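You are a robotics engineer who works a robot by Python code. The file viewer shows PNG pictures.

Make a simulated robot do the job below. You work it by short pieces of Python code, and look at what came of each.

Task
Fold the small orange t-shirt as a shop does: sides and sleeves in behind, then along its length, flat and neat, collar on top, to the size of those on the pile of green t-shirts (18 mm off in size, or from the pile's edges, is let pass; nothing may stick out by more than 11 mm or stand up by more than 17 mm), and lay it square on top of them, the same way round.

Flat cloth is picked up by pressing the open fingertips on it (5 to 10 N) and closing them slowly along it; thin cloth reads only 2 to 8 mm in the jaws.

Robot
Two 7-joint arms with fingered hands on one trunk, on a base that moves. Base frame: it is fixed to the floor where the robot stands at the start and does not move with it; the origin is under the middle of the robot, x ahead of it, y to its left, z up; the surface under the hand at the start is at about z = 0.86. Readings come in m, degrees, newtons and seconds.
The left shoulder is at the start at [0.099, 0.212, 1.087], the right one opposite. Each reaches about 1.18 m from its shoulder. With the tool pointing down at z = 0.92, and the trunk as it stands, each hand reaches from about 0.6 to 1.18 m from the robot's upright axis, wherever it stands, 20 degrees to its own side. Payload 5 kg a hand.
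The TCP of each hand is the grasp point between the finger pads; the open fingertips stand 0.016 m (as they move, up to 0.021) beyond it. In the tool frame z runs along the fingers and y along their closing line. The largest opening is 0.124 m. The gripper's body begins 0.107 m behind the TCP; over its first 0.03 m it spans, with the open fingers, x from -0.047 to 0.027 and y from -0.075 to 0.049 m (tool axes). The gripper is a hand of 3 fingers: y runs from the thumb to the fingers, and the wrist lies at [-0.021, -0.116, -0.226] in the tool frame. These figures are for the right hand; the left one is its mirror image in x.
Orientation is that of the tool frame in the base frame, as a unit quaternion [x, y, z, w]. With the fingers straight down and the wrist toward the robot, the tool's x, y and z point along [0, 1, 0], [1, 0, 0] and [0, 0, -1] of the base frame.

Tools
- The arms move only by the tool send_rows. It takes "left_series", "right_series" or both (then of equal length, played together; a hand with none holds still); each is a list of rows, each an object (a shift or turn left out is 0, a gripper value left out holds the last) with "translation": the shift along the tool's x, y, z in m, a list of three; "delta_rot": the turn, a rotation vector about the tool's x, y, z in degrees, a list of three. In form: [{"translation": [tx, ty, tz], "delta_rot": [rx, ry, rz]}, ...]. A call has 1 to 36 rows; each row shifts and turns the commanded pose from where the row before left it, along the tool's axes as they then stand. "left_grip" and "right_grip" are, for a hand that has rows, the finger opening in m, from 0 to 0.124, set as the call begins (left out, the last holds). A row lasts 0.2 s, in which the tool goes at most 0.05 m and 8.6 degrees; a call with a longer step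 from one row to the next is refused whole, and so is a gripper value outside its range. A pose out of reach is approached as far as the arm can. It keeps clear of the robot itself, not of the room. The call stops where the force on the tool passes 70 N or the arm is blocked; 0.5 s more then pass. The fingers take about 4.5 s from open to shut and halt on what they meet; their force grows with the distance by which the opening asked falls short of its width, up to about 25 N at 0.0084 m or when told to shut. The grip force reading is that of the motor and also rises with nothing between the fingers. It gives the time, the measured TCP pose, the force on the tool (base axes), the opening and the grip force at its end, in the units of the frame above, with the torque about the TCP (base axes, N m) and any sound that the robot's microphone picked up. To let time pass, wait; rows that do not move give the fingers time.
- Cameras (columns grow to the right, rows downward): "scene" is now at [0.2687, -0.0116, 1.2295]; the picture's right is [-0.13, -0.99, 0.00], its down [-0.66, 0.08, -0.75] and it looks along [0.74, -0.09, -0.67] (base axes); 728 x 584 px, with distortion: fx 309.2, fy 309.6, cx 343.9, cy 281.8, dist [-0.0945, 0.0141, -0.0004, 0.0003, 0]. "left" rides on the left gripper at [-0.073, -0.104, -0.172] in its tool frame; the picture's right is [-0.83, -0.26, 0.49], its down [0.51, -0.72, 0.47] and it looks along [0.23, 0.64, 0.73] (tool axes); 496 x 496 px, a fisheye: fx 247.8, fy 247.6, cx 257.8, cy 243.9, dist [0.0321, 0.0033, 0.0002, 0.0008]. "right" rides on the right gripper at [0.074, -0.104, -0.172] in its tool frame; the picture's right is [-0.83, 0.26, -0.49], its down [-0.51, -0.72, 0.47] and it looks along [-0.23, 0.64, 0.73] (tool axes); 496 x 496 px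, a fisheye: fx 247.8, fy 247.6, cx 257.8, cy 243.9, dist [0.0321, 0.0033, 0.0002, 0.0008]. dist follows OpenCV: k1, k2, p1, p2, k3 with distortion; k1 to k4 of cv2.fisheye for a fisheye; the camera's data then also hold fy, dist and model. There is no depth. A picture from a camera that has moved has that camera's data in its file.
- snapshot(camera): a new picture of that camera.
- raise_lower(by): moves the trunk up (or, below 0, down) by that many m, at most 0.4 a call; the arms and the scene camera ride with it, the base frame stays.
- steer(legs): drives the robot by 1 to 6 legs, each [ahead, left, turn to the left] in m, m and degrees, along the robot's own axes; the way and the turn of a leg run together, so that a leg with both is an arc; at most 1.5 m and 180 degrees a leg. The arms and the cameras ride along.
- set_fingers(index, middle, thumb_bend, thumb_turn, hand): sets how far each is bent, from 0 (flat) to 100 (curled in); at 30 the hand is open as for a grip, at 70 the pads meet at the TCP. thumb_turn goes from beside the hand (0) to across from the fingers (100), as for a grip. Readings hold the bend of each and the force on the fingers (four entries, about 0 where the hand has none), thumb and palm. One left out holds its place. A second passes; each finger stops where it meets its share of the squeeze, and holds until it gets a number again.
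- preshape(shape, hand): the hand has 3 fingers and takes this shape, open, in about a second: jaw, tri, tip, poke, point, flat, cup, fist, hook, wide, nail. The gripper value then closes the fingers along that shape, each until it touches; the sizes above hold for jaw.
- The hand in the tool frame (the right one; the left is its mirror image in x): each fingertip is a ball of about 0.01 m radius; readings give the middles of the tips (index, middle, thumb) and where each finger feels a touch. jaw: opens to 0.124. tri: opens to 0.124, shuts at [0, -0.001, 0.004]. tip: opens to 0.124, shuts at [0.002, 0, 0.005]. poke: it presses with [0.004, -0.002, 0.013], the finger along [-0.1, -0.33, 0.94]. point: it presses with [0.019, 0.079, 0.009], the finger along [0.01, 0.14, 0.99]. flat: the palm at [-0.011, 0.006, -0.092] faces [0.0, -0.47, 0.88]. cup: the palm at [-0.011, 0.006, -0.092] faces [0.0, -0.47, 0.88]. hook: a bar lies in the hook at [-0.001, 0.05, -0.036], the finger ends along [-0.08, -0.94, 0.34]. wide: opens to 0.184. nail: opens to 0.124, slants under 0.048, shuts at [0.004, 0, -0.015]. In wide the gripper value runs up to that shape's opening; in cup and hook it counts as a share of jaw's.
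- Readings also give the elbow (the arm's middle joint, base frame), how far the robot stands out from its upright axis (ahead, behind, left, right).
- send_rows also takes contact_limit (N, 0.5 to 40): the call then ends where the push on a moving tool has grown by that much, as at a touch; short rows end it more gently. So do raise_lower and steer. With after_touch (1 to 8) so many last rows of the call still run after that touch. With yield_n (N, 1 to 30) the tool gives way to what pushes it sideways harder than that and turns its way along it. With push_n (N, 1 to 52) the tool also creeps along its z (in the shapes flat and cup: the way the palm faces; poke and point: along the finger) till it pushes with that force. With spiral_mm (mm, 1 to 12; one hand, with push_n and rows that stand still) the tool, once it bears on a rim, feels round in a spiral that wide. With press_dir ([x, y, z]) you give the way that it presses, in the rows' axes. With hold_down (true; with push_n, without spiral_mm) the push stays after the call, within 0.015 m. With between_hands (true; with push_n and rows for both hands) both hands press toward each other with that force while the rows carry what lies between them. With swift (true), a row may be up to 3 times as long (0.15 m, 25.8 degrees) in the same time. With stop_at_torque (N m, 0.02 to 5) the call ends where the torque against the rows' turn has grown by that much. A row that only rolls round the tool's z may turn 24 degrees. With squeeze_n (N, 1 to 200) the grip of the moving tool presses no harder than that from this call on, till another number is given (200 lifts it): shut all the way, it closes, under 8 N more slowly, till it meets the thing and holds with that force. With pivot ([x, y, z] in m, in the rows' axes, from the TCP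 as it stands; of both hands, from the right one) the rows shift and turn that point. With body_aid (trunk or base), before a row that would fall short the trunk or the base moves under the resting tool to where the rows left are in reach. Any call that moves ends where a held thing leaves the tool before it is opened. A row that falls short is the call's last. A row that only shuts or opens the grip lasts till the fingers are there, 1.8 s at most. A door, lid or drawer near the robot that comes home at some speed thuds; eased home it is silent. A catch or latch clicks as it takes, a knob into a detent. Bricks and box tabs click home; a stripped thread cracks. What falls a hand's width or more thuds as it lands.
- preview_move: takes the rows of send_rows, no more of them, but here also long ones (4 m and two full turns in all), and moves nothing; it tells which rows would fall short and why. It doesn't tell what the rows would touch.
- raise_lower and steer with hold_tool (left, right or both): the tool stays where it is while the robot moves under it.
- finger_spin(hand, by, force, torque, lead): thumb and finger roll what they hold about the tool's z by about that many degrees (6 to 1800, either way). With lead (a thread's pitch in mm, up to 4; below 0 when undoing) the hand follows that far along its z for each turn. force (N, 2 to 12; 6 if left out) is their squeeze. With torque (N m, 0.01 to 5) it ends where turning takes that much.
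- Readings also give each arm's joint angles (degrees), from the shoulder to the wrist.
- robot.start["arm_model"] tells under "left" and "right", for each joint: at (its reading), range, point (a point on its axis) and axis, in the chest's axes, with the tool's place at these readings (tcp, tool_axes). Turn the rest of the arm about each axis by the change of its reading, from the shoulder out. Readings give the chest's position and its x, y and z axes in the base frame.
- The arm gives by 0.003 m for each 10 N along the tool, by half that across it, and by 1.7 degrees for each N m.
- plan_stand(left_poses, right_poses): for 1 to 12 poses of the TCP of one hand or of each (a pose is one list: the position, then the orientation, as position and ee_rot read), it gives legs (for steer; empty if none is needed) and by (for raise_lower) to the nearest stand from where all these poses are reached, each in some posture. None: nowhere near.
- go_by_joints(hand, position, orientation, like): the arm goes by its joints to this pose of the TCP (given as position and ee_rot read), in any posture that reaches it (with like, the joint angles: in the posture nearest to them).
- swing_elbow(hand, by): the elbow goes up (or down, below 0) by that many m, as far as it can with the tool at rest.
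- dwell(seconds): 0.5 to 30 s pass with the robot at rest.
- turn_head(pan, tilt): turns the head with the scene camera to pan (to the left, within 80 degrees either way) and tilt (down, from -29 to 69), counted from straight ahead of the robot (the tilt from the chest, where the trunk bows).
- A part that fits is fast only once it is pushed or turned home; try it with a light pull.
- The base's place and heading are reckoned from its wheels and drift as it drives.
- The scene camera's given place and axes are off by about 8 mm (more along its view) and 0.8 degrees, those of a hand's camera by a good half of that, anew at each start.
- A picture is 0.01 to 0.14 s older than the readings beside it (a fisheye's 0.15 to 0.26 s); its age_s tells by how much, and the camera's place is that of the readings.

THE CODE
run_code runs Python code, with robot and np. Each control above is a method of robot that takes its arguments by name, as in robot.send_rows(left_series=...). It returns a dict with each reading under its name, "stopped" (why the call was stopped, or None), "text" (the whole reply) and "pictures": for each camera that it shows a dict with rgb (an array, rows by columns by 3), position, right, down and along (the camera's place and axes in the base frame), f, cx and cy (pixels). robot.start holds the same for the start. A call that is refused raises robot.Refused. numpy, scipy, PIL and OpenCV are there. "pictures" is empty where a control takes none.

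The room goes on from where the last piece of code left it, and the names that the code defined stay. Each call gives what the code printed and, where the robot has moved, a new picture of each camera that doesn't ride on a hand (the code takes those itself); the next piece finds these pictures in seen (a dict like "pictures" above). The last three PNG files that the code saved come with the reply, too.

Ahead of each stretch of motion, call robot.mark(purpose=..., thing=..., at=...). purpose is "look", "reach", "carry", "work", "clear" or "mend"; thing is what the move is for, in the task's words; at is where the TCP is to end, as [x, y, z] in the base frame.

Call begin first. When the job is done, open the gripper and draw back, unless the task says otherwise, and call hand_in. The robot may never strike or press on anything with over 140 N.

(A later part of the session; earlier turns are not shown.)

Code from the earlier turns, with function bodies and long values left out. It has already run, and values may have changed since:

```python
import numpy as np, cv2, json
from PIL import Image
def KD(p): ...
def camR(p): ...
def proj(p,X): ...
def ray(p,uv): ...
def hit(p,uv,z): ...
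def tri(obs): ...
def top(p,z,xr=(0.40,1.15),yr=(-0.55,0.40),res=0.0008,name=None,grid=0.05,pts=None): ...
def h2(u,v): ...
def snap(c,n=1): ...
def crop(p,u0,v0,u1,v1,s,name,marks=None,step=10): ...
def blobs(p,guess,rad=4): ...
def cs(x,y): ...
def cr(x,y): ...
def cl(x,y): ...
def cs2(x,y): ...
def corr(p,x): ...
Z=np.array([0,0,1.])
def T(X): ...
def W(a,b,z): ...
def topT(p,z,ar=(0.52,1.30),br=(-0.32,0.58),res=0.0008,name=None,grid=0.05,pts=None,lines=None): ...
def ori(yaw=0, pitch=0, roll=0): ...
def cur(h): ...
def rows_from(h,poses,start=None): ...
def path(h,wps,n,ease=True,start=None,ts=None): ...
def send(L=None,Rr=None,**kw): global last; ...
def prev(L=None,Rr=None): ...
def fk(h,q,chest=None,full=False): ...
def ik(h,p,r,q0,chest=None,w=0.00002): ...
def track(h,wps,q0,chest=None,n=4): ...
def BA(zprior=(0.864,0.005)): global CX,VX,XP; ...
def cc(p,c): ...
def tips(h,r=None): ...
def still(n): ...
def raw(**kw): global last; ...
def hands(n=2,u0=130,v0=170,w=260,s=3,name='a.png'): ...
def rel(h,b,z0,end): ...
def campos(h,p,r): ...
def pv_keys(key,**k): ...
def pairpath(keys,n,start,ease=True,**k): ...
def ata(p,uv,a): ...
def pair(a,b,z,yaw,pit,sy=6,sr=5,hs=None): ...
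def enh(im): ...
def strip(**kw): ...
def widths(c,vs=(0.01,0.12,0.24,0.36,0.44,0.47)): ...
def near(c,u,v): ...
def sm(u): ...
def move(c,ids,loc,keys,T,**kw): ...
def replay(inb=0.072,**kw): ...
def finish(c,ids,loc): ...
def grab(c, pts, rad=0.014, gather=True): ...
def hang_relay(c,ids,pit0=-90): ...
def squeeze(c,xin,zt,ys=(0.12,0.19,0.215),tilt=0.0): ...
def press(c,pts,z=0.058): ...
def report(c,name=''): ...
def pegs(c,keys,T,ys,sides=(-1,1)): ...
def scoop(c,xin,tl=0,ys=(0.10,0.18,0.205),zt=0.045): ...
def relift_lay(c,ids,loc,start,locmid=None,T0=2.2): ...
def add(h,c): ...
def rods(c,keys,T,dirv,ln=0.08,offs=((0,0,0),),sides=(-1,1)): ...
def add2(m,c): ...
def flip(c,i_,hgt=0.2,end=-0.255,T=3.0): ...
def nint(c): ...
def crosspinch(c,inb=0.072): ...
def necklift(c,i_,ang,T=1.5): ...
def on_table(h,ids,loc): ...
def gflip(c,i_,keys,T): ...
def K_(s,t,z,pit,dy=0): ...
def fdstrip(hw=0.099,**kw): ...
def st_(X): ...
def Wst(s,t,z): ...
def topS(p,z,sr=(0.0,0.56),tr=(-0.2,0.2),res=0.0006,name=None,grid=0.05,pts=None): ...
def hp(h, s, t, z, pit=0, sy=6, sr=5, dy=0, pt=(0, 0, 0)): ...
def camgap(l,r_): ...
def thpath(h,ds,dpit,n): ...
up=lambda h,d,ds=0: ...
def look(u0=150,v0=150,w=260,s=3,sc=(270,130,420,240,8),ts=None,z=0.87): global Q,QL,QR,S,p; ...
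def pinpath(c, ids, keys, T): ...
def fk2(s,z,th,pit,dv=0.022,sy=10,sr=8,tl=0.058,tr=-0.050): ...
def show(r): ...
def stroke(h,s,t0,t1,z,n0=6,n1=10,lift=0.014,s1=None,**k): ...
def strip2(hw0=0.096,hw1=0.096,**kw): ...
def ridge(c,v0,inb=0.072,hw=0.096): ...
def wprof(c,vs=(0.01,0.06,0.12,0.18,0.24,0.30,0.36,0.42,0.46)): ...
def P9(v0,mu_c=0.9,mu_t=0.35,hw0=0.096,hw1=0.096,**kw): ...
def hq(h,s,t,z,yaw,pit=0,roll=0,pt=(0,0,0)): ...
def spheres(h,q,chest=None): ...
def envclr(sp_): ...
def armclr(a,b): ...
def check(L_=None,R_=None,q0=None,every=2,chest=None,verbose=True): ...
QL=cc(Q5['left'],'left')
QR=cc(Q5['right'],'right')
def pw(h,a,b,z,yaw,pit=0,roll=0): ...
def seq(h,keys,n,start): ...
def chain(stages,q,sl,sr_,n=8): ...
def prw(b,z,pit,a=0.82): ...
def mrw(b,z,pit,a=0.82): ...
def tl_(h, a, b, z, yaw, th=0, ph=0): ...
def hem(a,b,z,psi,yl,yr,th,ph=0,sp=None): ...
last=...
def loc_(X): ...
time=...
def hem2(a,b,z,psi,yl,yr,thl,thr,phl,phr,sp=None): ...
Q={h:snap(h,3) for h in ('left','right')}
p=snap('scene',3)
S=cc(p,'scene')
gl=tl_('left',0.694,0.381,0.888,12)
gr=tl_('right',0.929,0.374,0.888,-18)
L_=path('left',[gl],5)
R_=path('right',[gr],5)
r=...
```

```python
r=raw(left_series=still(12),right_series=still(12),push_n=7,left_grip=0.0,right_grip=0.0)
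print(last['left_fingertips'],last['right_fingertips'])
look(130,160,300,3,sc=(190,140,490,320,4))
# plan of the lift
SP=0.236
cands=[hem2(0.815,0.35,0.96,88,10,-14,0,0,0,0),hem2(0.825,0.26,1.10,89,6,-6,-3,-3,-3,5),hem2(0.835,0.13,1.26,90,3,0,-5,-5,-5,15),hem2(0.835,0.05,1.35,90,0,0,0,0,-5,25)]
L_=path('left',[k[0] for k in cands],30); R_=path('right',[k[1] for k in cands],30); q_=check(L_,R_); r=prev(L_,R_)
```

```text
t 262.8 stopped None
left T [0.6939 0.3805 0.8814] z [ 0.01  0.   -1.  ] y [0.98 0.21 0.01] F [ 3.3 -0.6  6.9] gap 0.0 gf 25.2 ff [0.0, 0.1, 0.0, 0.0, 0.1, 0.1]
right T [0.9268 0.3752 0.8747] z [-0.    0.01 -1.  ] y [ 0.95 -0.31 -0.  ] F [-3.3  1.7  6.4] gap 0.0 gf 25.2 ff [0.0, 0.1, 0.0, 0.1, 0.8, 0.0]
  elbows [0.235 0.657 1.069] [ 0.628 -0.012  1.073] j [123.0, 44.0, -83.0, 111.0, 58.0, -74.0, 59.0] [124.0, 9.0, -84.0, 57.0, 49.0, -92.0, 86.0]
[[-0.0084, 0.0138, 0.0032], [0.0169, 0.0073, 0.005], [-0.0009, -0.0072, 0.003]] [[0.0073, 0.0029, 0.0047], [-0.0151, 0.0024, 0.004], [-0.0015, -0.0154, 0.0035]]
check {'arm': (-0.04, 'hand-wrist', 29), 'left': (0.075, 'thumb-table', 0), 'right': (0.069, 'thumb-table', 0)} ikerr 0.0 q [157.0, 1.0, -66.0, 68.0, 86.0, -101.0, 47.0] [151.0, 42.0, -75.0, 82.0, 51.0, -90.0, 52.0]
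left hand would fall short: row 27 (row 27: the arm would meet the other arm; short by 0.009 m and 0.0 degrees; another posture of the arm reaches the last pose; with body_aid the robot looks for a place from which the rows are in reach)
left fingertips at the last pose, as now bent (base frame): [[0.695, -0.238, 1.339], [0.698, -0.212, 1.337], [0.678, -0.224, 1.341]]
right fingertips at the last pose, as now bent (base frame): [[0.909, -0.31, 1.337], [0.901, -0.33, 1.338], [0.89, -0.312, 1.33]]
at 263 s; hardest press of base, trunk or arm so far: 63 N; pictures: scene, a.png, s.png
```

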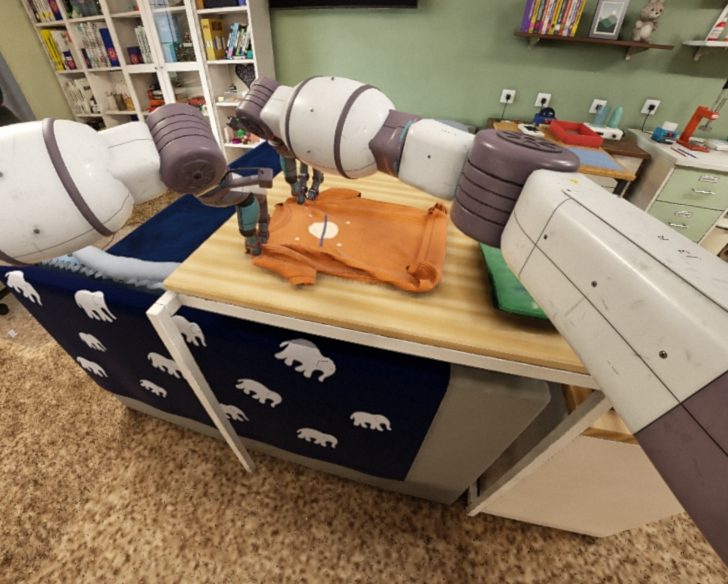

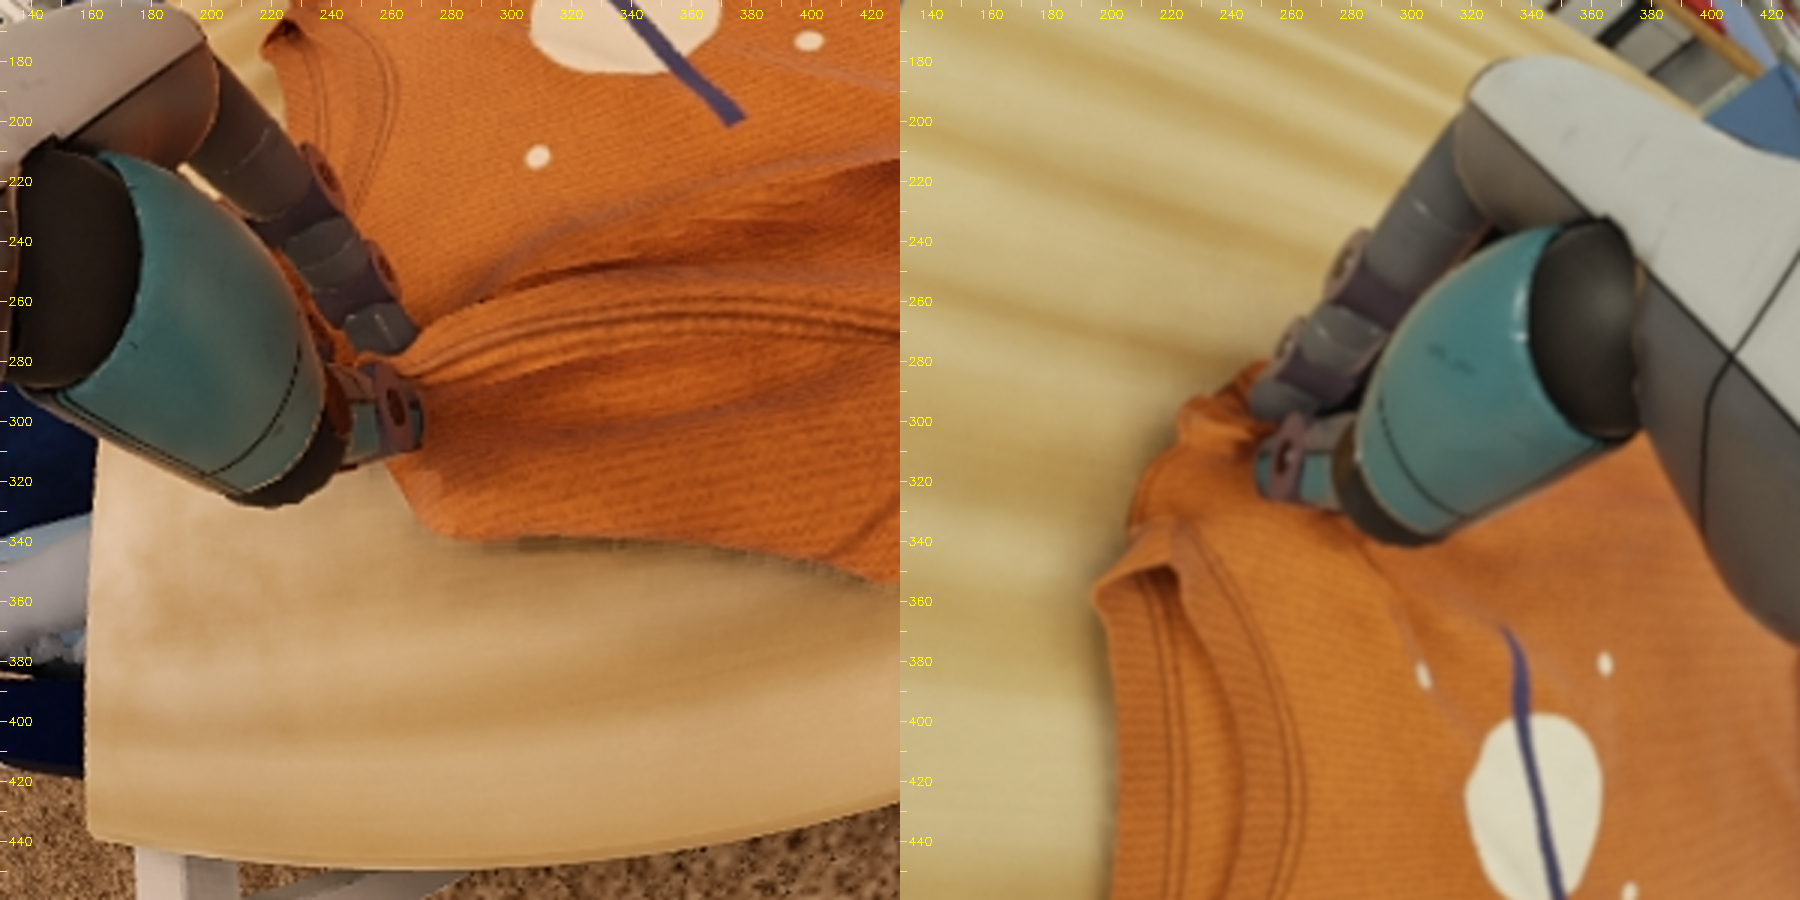

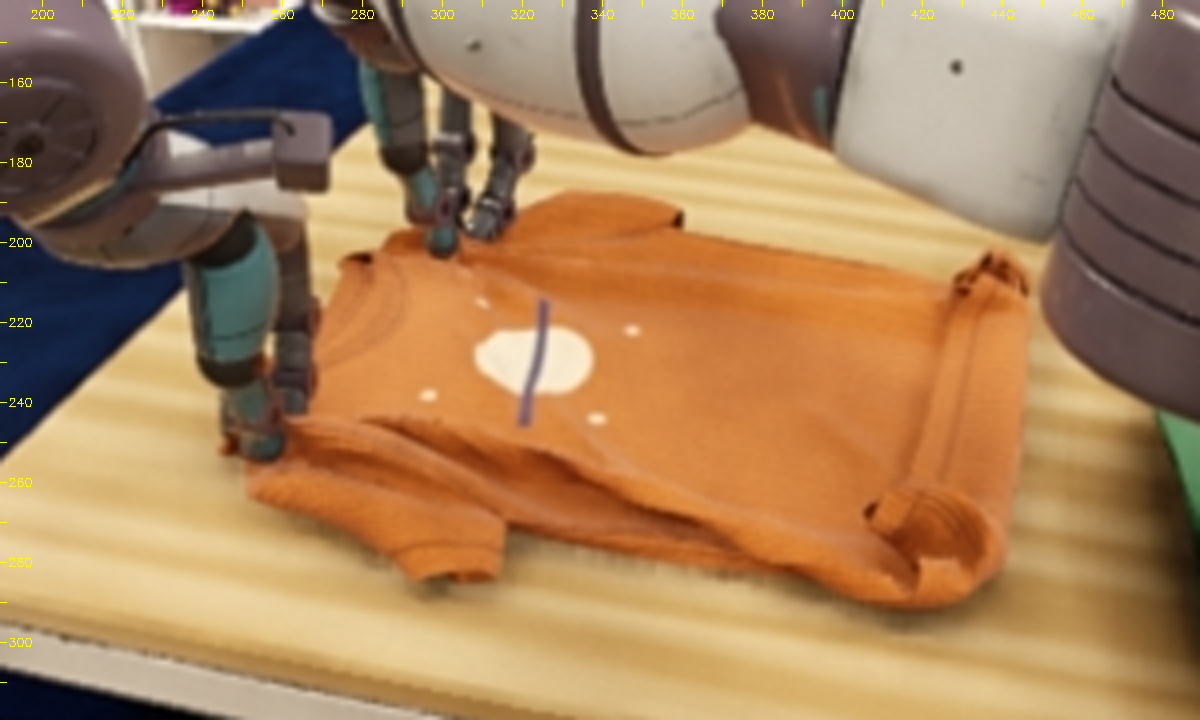

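```python
SP=0.232
import itertools
res=[]
for yl,yr,thl,thr,phl,phr in itertools.product([0,20,40],[-20,0,25,50],[-15,0,15],[10,30],[5,20],[0,15]):
    ks_=[hem2(0.82,0.27,1.09,89,(12+yl)/2,(-18+yr)/2,thl/2,thr/2,phl/2,phr/2),hem2(0.835,0.08,1.34,90,yl,yr,thl,thr,phl,phr)]
    L_=path('left',[k[0] for k in ks_],4,ease=False); R_=path('right',[k[1] for k in ks_],4,ease=False)
    q={h:np.array(last[h+'_joint angles'],float) for h in ('left','right')}; w=9; err=0
    for i in range(4):
        for h,PP in (('left',L_),('right',R_)):
            q[h],e=ik(h,*PP[i],q[h],None); err=max(err,e)
        sp_={h:spheres(h,q[h],None) for h in q}
        w=min(w,armclr(sp_['left'],sp_['right'])[0])
    res.append((round(w,3),round(err,4),yl,yr,thl,thr,phl,phr,q['left'].round().tolist(),q['right'].round().tolist()))
res.sort(key=lambda x:-x[0])
for x in [x for x in res if x[1]<0.002][:25]: print(x)
print([ (j['range']) for j in robot.start['arm_model']['left']['joints']] if 'joints' in robot.start['arm_model']['left'] else robot.start['arm_model']['left'].keys())
```

```text
(np.float64(0.069), np.float64(0.0), 40, 50, -15, 30, 20, 0, [154.0, 10.0, -68.0, 89.0, 72.0, -100.0, 99.0], [135.0, 41.0, -47.0, 63.0, 94.0, -77.0, 3.0])
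(np.float64(0.065), np.float64(0.0), 40, 25, -15, 30, 20, 0, [154.0, 10.0, -68.0, 89.0, 72.0, -100.0, 99.0], [139.0, 42.0, -53.0, 68.0, 82.0, -80.0, 33.0])
(np.float64(0.065), np.float64(0.0), 40, 50, -15, 10, 20, 0, [154.0, 10.0, -68.0, 89.0, 72.0, -100.0, 99.0], [145.0, 34.0, -57.0, 52.0, 87.0, -90.0, -4.0])
(np.float64(0.064), np.float64(0.0), 20, 50, -15, 30, 20, 0, [152.0, 15.0, -66.0, 94.0, 70.0, -89.0, 82.0], [135.0, 41.0, -47.0, 63.0, 94.0, -77.0, 3.0])
(np.float64(0.064), np.float64(0.0), 40, 0, -15, 30, 20, 0, [154.0, 10.0, -68.0, 89.0, 72.0, -100.0, 99.0], [143.0, 40.0, -58.0, 68.0, 73.0, -90.0, 58.0])
(np.float64(0.063), np.float64(0.0), 40, 50, -15, 30, 5, 0, [159.0, 7.0, -73.0, 76.0, 86.0, -104.0, 91.0], [135.0, 41.0, -47.0, 63.0, 94.0, -77.0, 3.0])
(np.float64(0.063), np.float64(0.0), 40, 50, 0, 30, 20, 0, [161.0, 6.0, -75.0, 87.0, 69.0, -106.0, 96.0], [135.0, 41.0, -47.0, 63.0, 94.0, -77.0, 3.0])
(np.float64(0.062), np.float64(0.0), 40, -20, -15, 30, 20, 0, [154.0, 10.0, -68.0, 89.0, 72.0, -100.0, 99.0], [146.0, 36.0, -61.0, 64.0, 68.0, -100.0, 74.0])
(np.float64(0.062), np.float64(0.0), 40, 25, -15, 10, 20, 0, [154.0, 10.0, -68.0, 89.0, 72.0, -100.0, 99.0], [147.0, 35.0, -62.0, 59.0, 76.0, -92.0, 23.0])
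(np.float64(0.061), np.float64(0.0), 0, 50, -15, 30, 20, 0, [149.0, 18.0, -65.0, 95.0, 73.0, -78.0, 63.0], [135.0, 41.0, -47.0, 63.0, 94.0, -77.0, 3.0])
(np.float64(0.061), np.float64(0.0), 20, 25, -15, 30, 20, 0, [152.0, 15.0, -66.0, 94.0, 70.0, -89.0, 82.0], [139.0, 42.0, -53.0, 68.0, 82.0, -80.0, 33.0])
(np.float64(0.061), np.float64(0.0), 20, 50, -15, 10, 20, 0, [152.0, 15.0, -66.0, 94.0, 70.0, -89.0, 82.0], [145.0, 34.0, -57.0, 52.0, 87.0, -90.0, -4.0])
(np.float64(0.061), np.float64(0.0), 40, 25, -15, 30, 5, 0, [159.0, 7.0, -73.0, 76.0, 86.0, -104.0, 91.0], [139.0, 42.0, -53.0, 68.0, 82.0, -80.0, 33.0])
(np.float64(0.06), np.float64(0.0), 20, -20, -15, 30, 20, 0, [152.0, 15.0, -66.0, 94.0, 70.0, -89.0, 82.0], [146.0, 36.0, -61.0, 64.0, 68.0, -100.0, 74.0])
(np.float64(0.06), np.float64(0.0), 20, 0, -15, 30, 20, 0, [152.0, 15.0, -66.0, 94.0, 70.0, -89.0, 82.0], [143.0, 40.0, -58.0, 68.0, 73.0, -90.0, 58.0])
(np.float64(0.06), np.float64(0.0), 40, 0, 0, 30, 20, 0, [161.0, 6.0, -75.0, 87.0, 69.0, -106.0, 96.0], [143.0, 40.0, -58.0, 68.0, 73.0, -90.0, 58.0])
(np.float64(0.06), np.float64(0.0), 40, 25, 0, 30, 20, 0, [161.0, 6.0, -75.0, 87.0, 69.0, -106.0, 96.0], [139.0, 42.0, -53.0, 68.0, 82.0, -80.0, 33.0])
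(np.float64(0.06), np.float64(0.0), 40, 50, 0, 10, 20, 0, [161.0, 6.0, -75.0, 87.0, 69.0, -106.0, 96.0], [145.0, 34.0, -57.0, 52.0, 87.0, -90.0, -4.0])
(np.float64(0.059), np.float64(0.0), 20, 50, 0, 30, 20, 0, [155.0, 10.0, -69.0, 91.0, 65.0, -99.0, 77.0], [135.0, 41.0, -47.0, 63.0, 94.0, -77.0, 3.0])
(np.float64(0.059), np.float64(0.0), 40, 50, 15, 30, 20, 0, [166.0, 2.0, -83.0, 84.0, 66.0, -111.0, 91.0], [135.0, 41.0, -47.0, 63.0, 94.0, -77.0, 3.0])
(np.float64(0.058), np.float64(0.0), 0, -20, -15, 30, 20, 0, [149.0, 18.0, -65.0, 95.0, 73.0, -78.0, 63.0], [146.0, 36.0, -61.0, 64.0, 68.0, -100.0, 74.0])
(np.float64(0.058), np.float64(0.0), 0, 0, -15, 30, 20, 0, [149.0, 18.0, -65.0, 95.0, 73.0, -78.0, 63.0], [143.0, 40.0, -58.0, 68.0, 73.0, -90.0, 58.0])
(np.float64(0.058), np.float64(0.0), 0, 25, -15, 30, 20, 0, [149.0, 18.0, -65.0, 95.0, 73.0, -78.0, 63.0], [139.0, 42.0, -53.0, 68.0, 82.0, -80.0, 33.0])
(np.float64(0.058), np.float64(0.0), 0, 50, -15, 10, 20, 0, [149.0, 18.0, -65.0, 95.0, 73.0, -78.0, 63.0], [145.0, 34.0, -57.0, 52.0, 87.0, -90.0, -4.0])
(np.float64(0.058), np.float64(0.0), 20, 25, -15, 10, 20, 0, [152.0, 15.0, -66.0, 94.0, 70.0, -89.0, 82.0], [147.0, 35.0, -62.0, 59.0, 76.0, -92.0, 23.0])
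dict_keys(['at', 'range', 'point', 'axis', 'slides', 'tcp', 'tool_axes'])
at 263 s; hardest press of base, trunk or arm so far: 63 N; pictures: none, as the robot has not moved
```

```python
ks_=[hem2(0.812,0.365,0.94,88.7,12,-17,1,3,1,0),hem2(0.822,0.26,1.12,89,11,-14,5,15,9,2),hem2(0.835,0.12,1.29,90,10,-10,8,27,17,4),hem2(0.838,0.04,1.345,90,10,-8,8,32,20,5)]
L_=path('left',[k[0] for k in ks_],30); R_=path('right',[k[1] for k in ks_],30); q_=check(L_,R_); r=prev(L_,R_)
if 'fall short' not in r['text']:
    robot.mark(purpose='mend',thing='orange t-shirt: lift it by the shoulders so that it hangs out',at=[float(x) for x in ks_[-1][0][0]])
    r=send(L_[:11],R_[:11])
    look(60,100,400,2,sc=(190,80,490,320,4))
```

```text
check {'arm': (0.044, 'cam-fore', 0), 'left': (0.076, 'thumb-table', 0), 'right': (0.07, 'thumb-table', 0)} ikerr 0.0 q [155.0, 4.0, -68.0, 88.0, 61.0, -100.0, 65.0] [142.0, 44.0, -58.0, 73.0, 70.0, -90.0, 64.0]
every row is in reach
left fingertips at the last pose, as now bent (base frame): [[0.699, -0.248, 1.34], [0.698, -0.222, 1.337], [0.681, -0.237, 1.333]]
right fingertips at the last pose, as now bent (base frame): [[0.906, -0.318, 1.335], [0.897, -0.335, 1.324], [0.886, -0.316, 1.331]]
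t 266.1 stopped None
left T [0.7034 0.3025 1.0559] z [ 0.1   0.06 -0.99] y [0.97 0.2  0.12] F [ 1.9  0.3 -0.1] gap 0.0 gf 24.4 ff [0.0, 0.1, 0.1, 0.0, 0.0, 0.1]
right T [0.9352 0.2985 1.0507] z [ 0.02  0.19 -0.98] y [ 0.97 -0.26 -0.03] F [-1.2  0.5 -0.8] gap 0.0 gf 24.6 ff [0.1, 0.0, 0.0, 0.1, 0.0, 0.0]
  elbows [0.29  0.618 1.158] [ 0.647 -0.123  1.137] j [135.0, 36.0, -78.0, 111.0, 63.0, -86.0, 62.0] [131.0, 22.0, -75.0, 71.0, 54.0, -94.0, 83.0]
at 267 s; hardest press of base, trunk or arm so far: 63 N; pictures: scene, a.png, s.png
```

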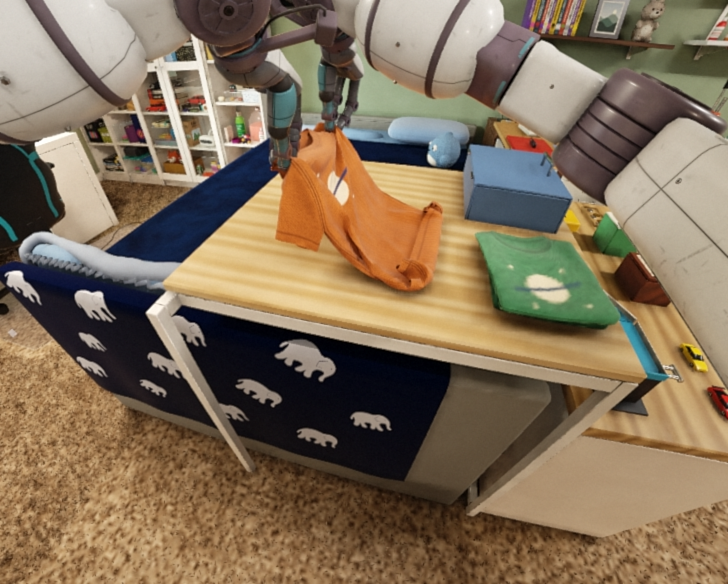

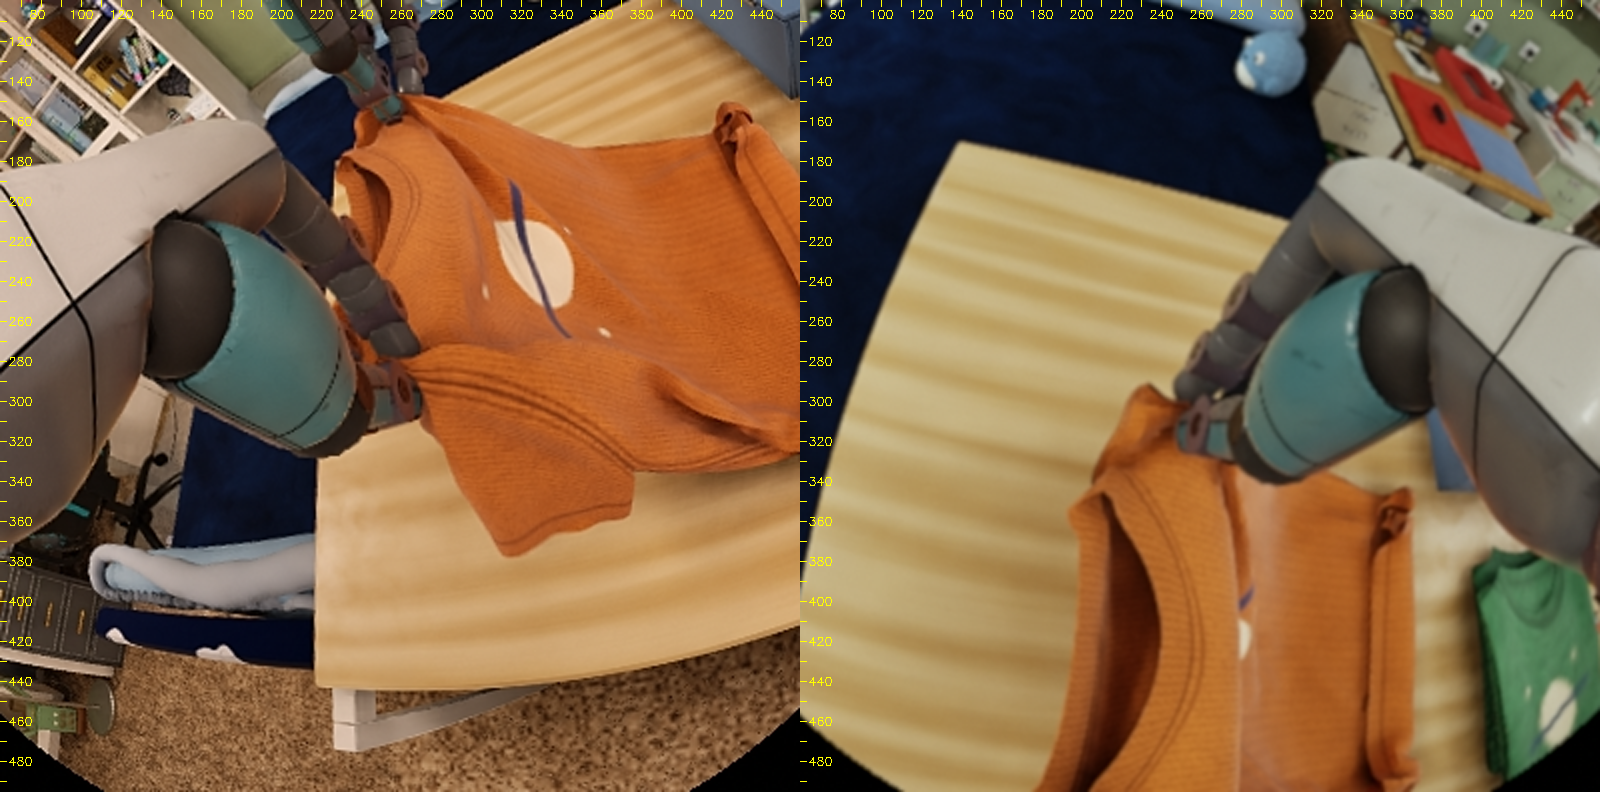

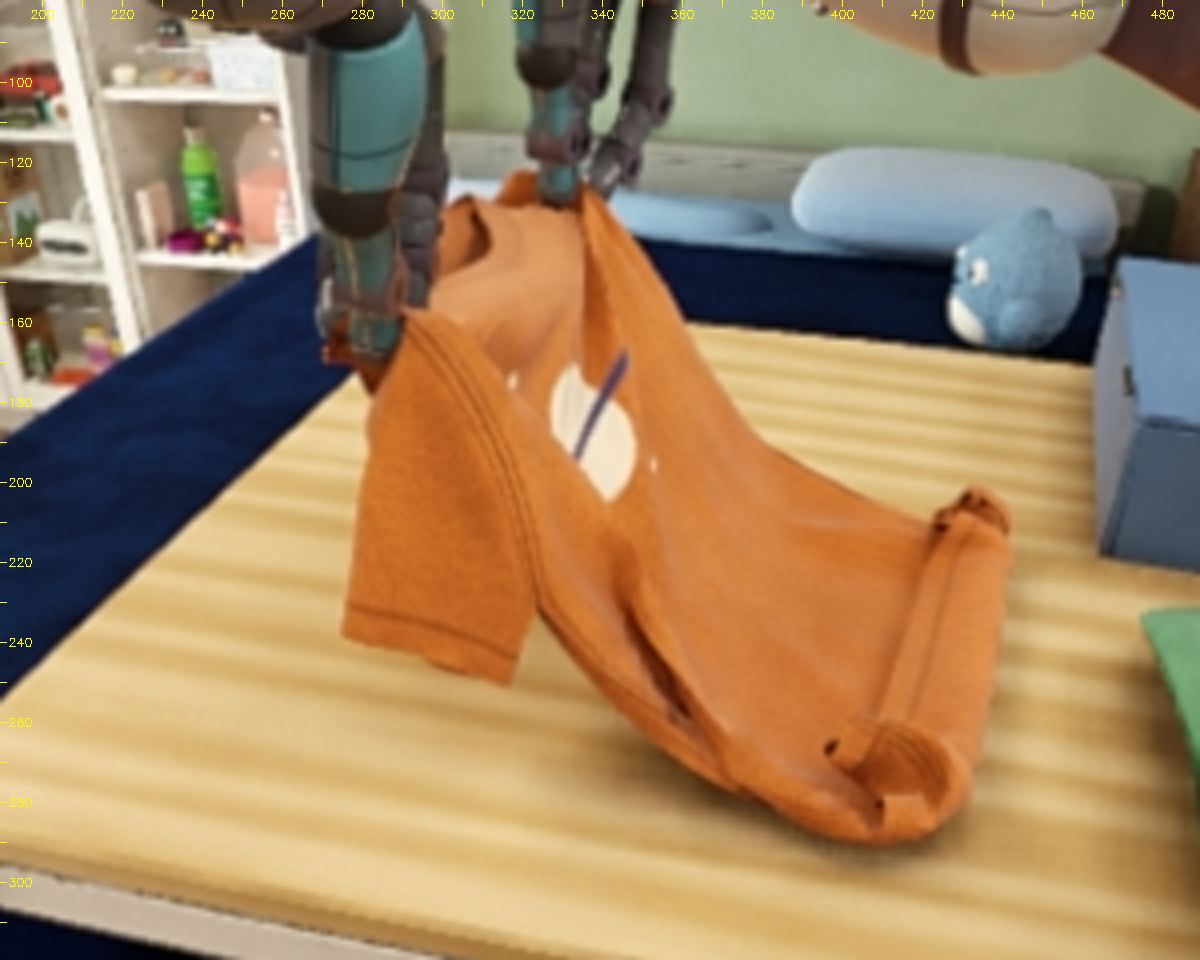

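```python
r=send(L_[11:],R_[11:])
time.sleep(1.0)
look(0,0,496,2,sc=(250,0,520,320,4))
```

```text
t 272.1 stopped None
left T [0.7226 0.0407 1.3445] z [ 0.34  0.14 -0.93] y [0.92 0.17 0.36] F [ 0.8  0.3 -0.6] gap 0.0 gf 24.8 ff [0.1, 0.1, 0.1, 0.1, 0.0, 0.0]
right T [0.9534 0.0411 1.3403] z [ 0.07  0.53 -0.84] y [ 0.99 -0.11  0.02] F [-0.3  0.3 -0.7] gap 0.0 gf 25.3 ff [0.1, 0.0, 0.0, 0.1, 0.0, 0.1]
  elbows [0.38 0.39 1.35] [ 0.608 -0.318  1.206] j [158.0, 5.0, -72.0, 88.0, 64.0, -97.0, 67.0] [143.0, 44.0, -58.0, 73.0, 70.0, -90.0, 64.0]
at 274 s; hardest press of base, trunk or arm so far: 63 N; pictures: scene, a.png, s.png
```

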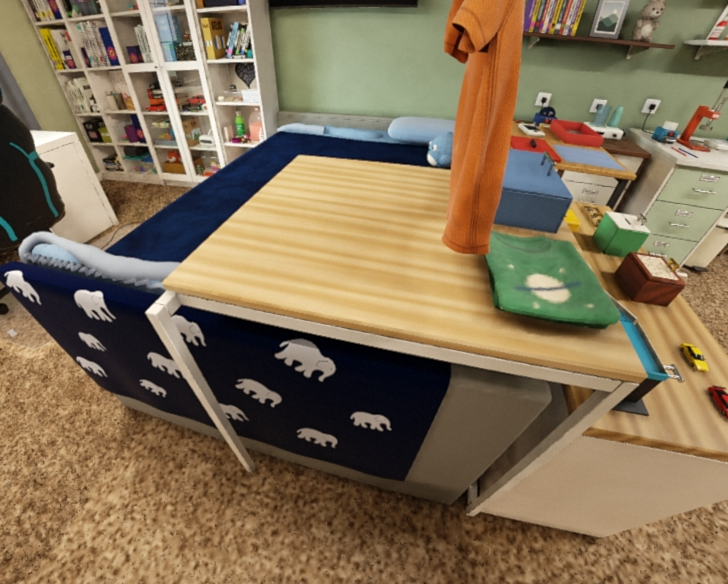

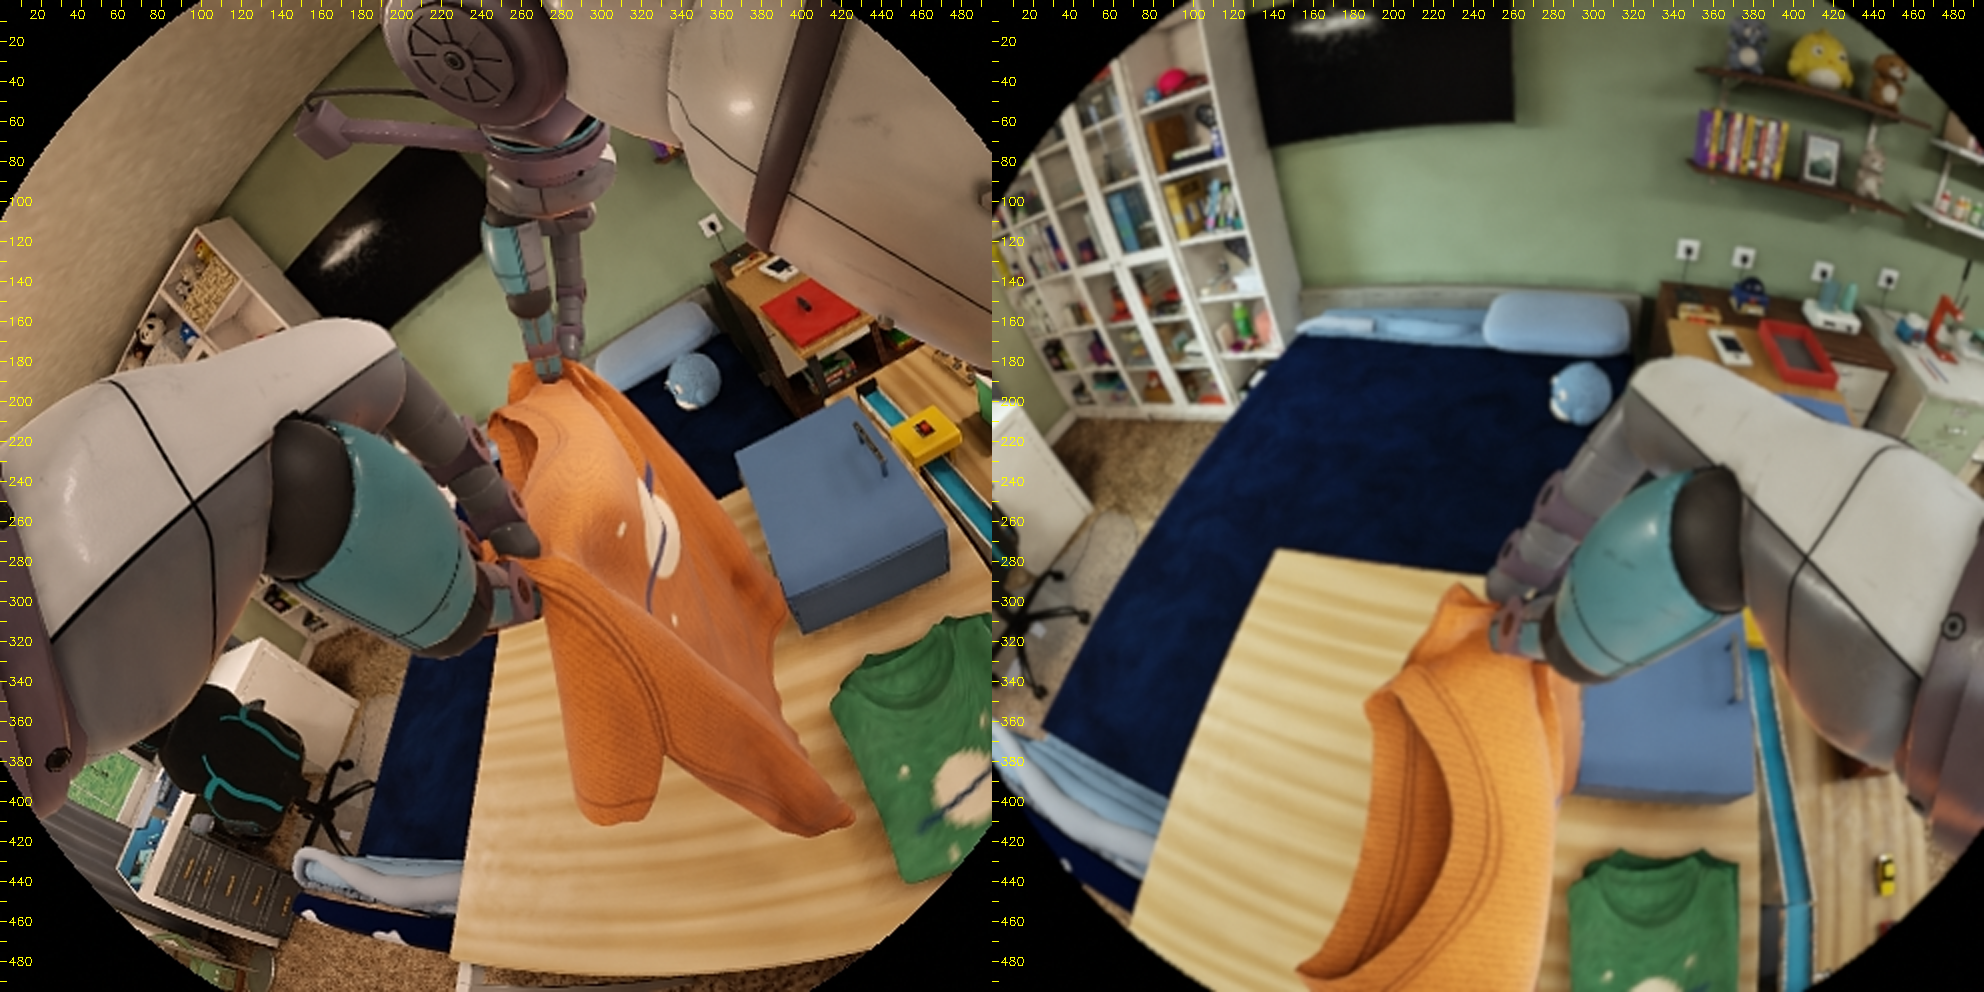

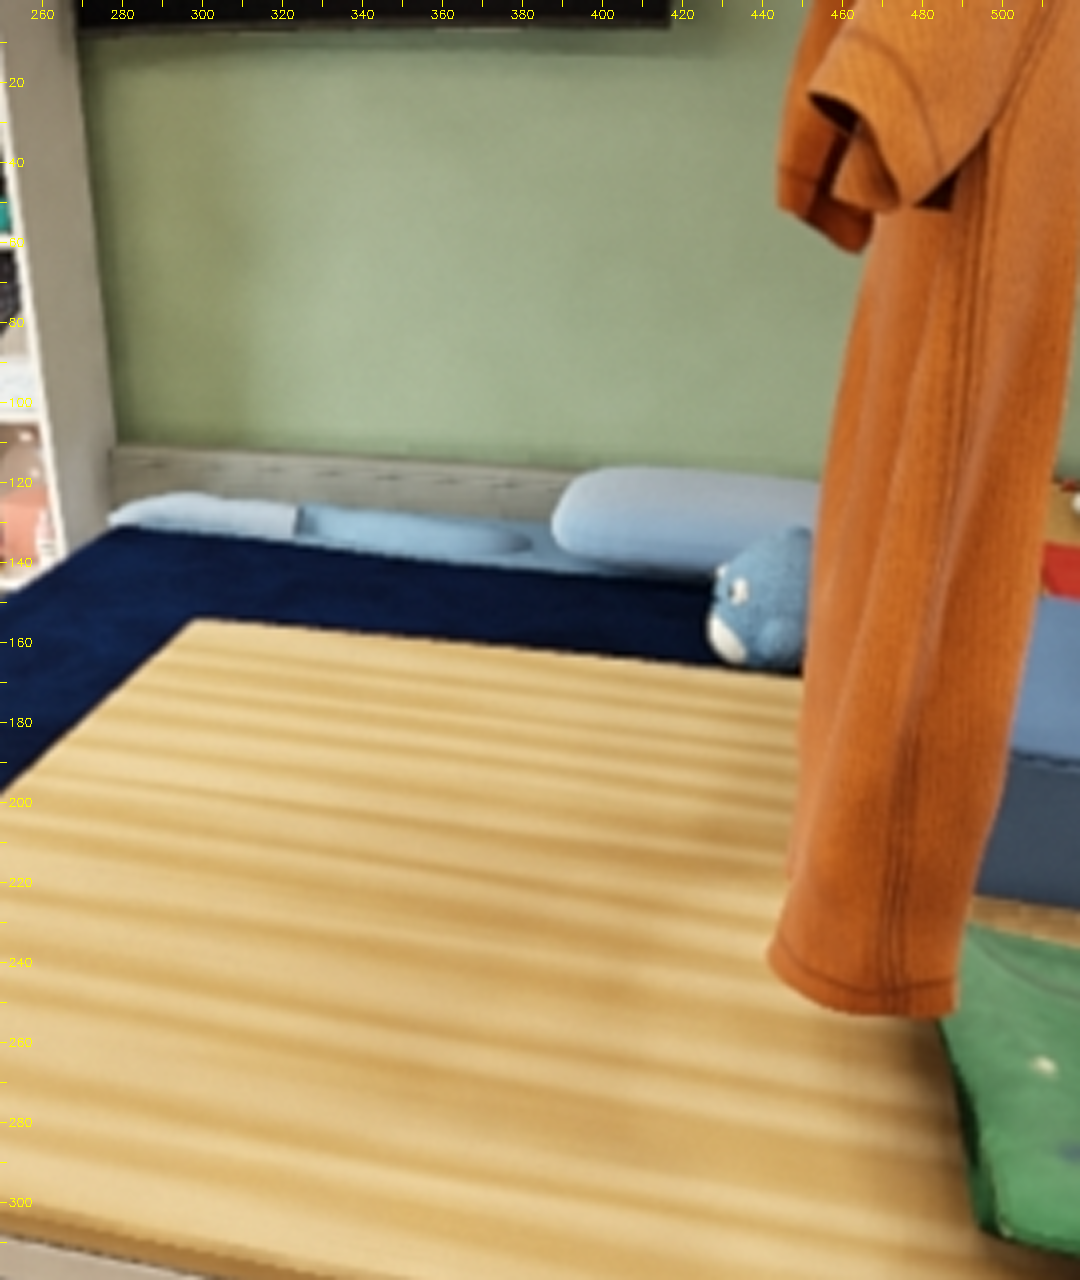

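```python
look(280,250,216,4,sc=(420,180,660,350,6))
PILE0=dict(S=S,QL=QL,QR=QR)
Image.fromarray(np.hstack([enh(topT(q,0.90,(0.56,0.96),(-0.32,0.02),0.0005,grid=0.02)) for q in (S,QL,QR)])).save('b.png')
```

```text
at 274 s; hardest press of base, trunk or arm so far: 63 N; pictures: a.png, s.png
```

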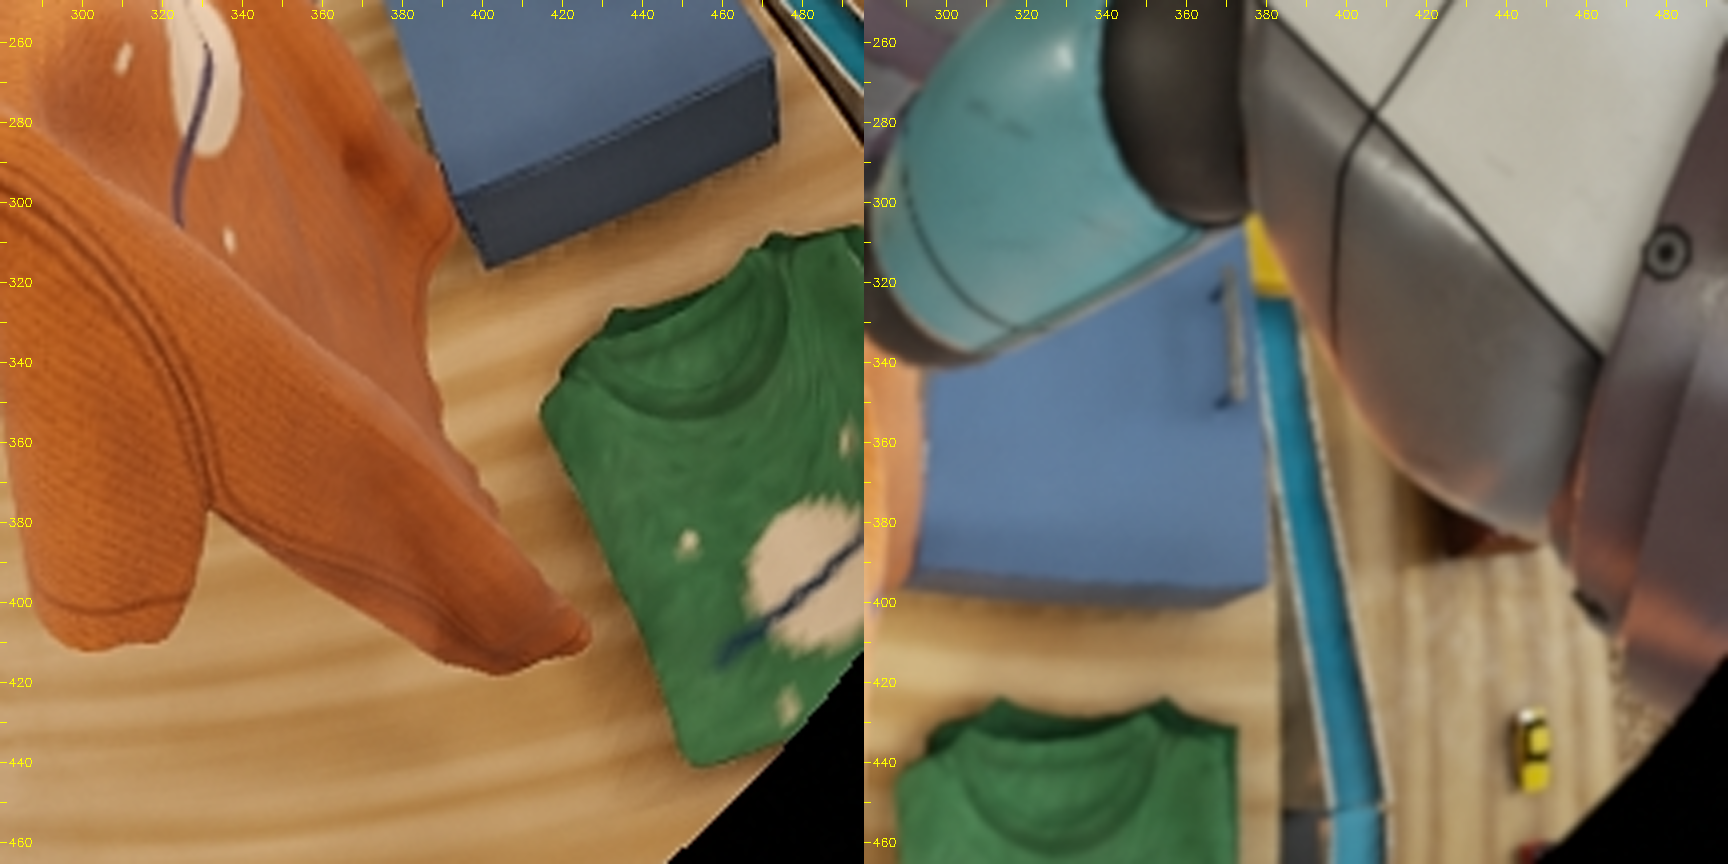

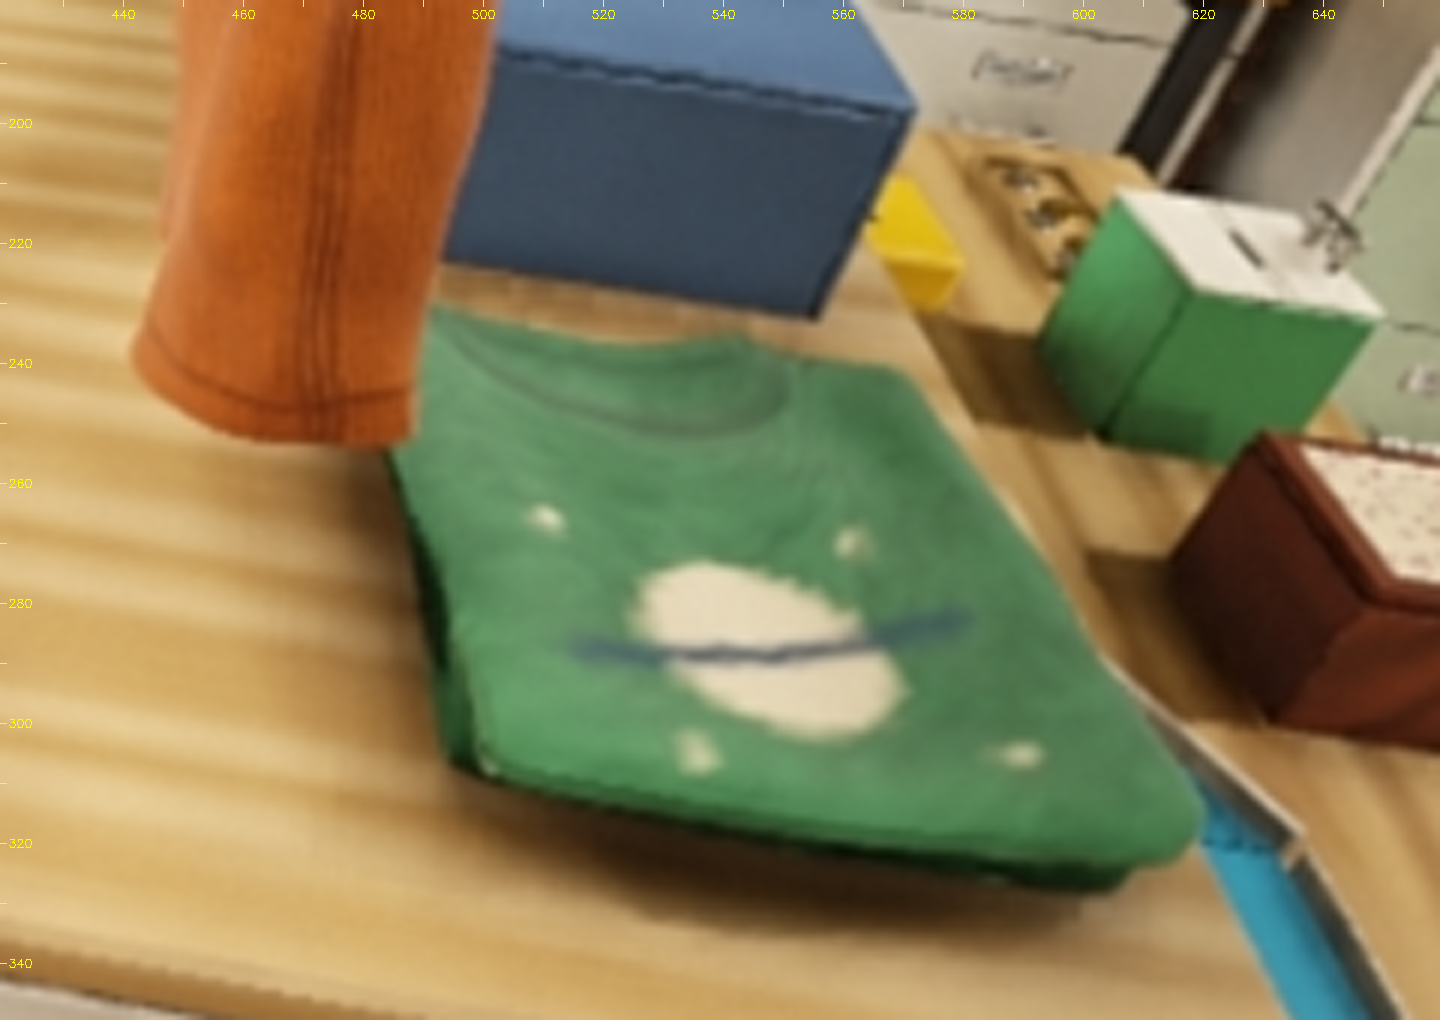

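```python
for uvl,uvs in [((427,410),(488,253)),((410,415),(473,254)),((331,377),(496,33))]:
    X,e=tri([(QL,uvl),(S,uvs)]); print(T(X).round(3),e)
for uv in [(392,305),(386,322),(390,352),(403,377)]:
    print(uv,T(hit(QL,[uv],0.915)[0]).round(3))
Image.fromarray(np.hstack([topT(q,0.90,(0.56,0.96),(-0.32,0.02),0.0005,grid=0.02) for q in (S,QL,QR)])).save('b.png')
```

```text
[ 0.685 -0.034  0.946] [array([-0.7, -0. ]), array([0.7, 0.3])]
[ 0.683 -0.006  0.943] [array([2.2, 0.2]), array([-2.4, -1.2])]
[0.688 0.032 1.225] [array([-0.9, -0. ]), array([0.7, 0.5])]
(392, 305) [ 0.957 -0.02   0.915]
(386, 322) [0.917 0.006 0.915]
(390, 352) [0.838 0.015 0.915]
(403, 377) [ 0.772 -0.     0.915]
at 274 s; hardest press of base, trunk or arm so far: 63 N; pictures: none, as the robot has not moved
```

View /tmp/b.png

```text
The path /tmp/b.png does not exist. Please provide a valid path.
```

```python
import os; print(os.getcwd())
Image.fromarray(np.hstack([topT(q,0.90,(0.56,0.96),(-0.32,0.02),0.0005,grid=0.02) for q in (S,QL,QR)])).save('pile.png')
```

```text
/workdir/runs/start0
at 274 s; hardest press of base, trunk or arm so far: 63 N; pictures: none, as the robot has not moved
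```

```python
Image.fromarray(np.hstack([topT(q,0.90,(0.58,0.92),(-0.29,0.0),0.0005,grid=0.02) for q in (S,QL,QR)])).save('pile.png')
```

```text
at 274 s; hardest press of base, trunk or arm so far: 63 N; pictures: pile.png
```

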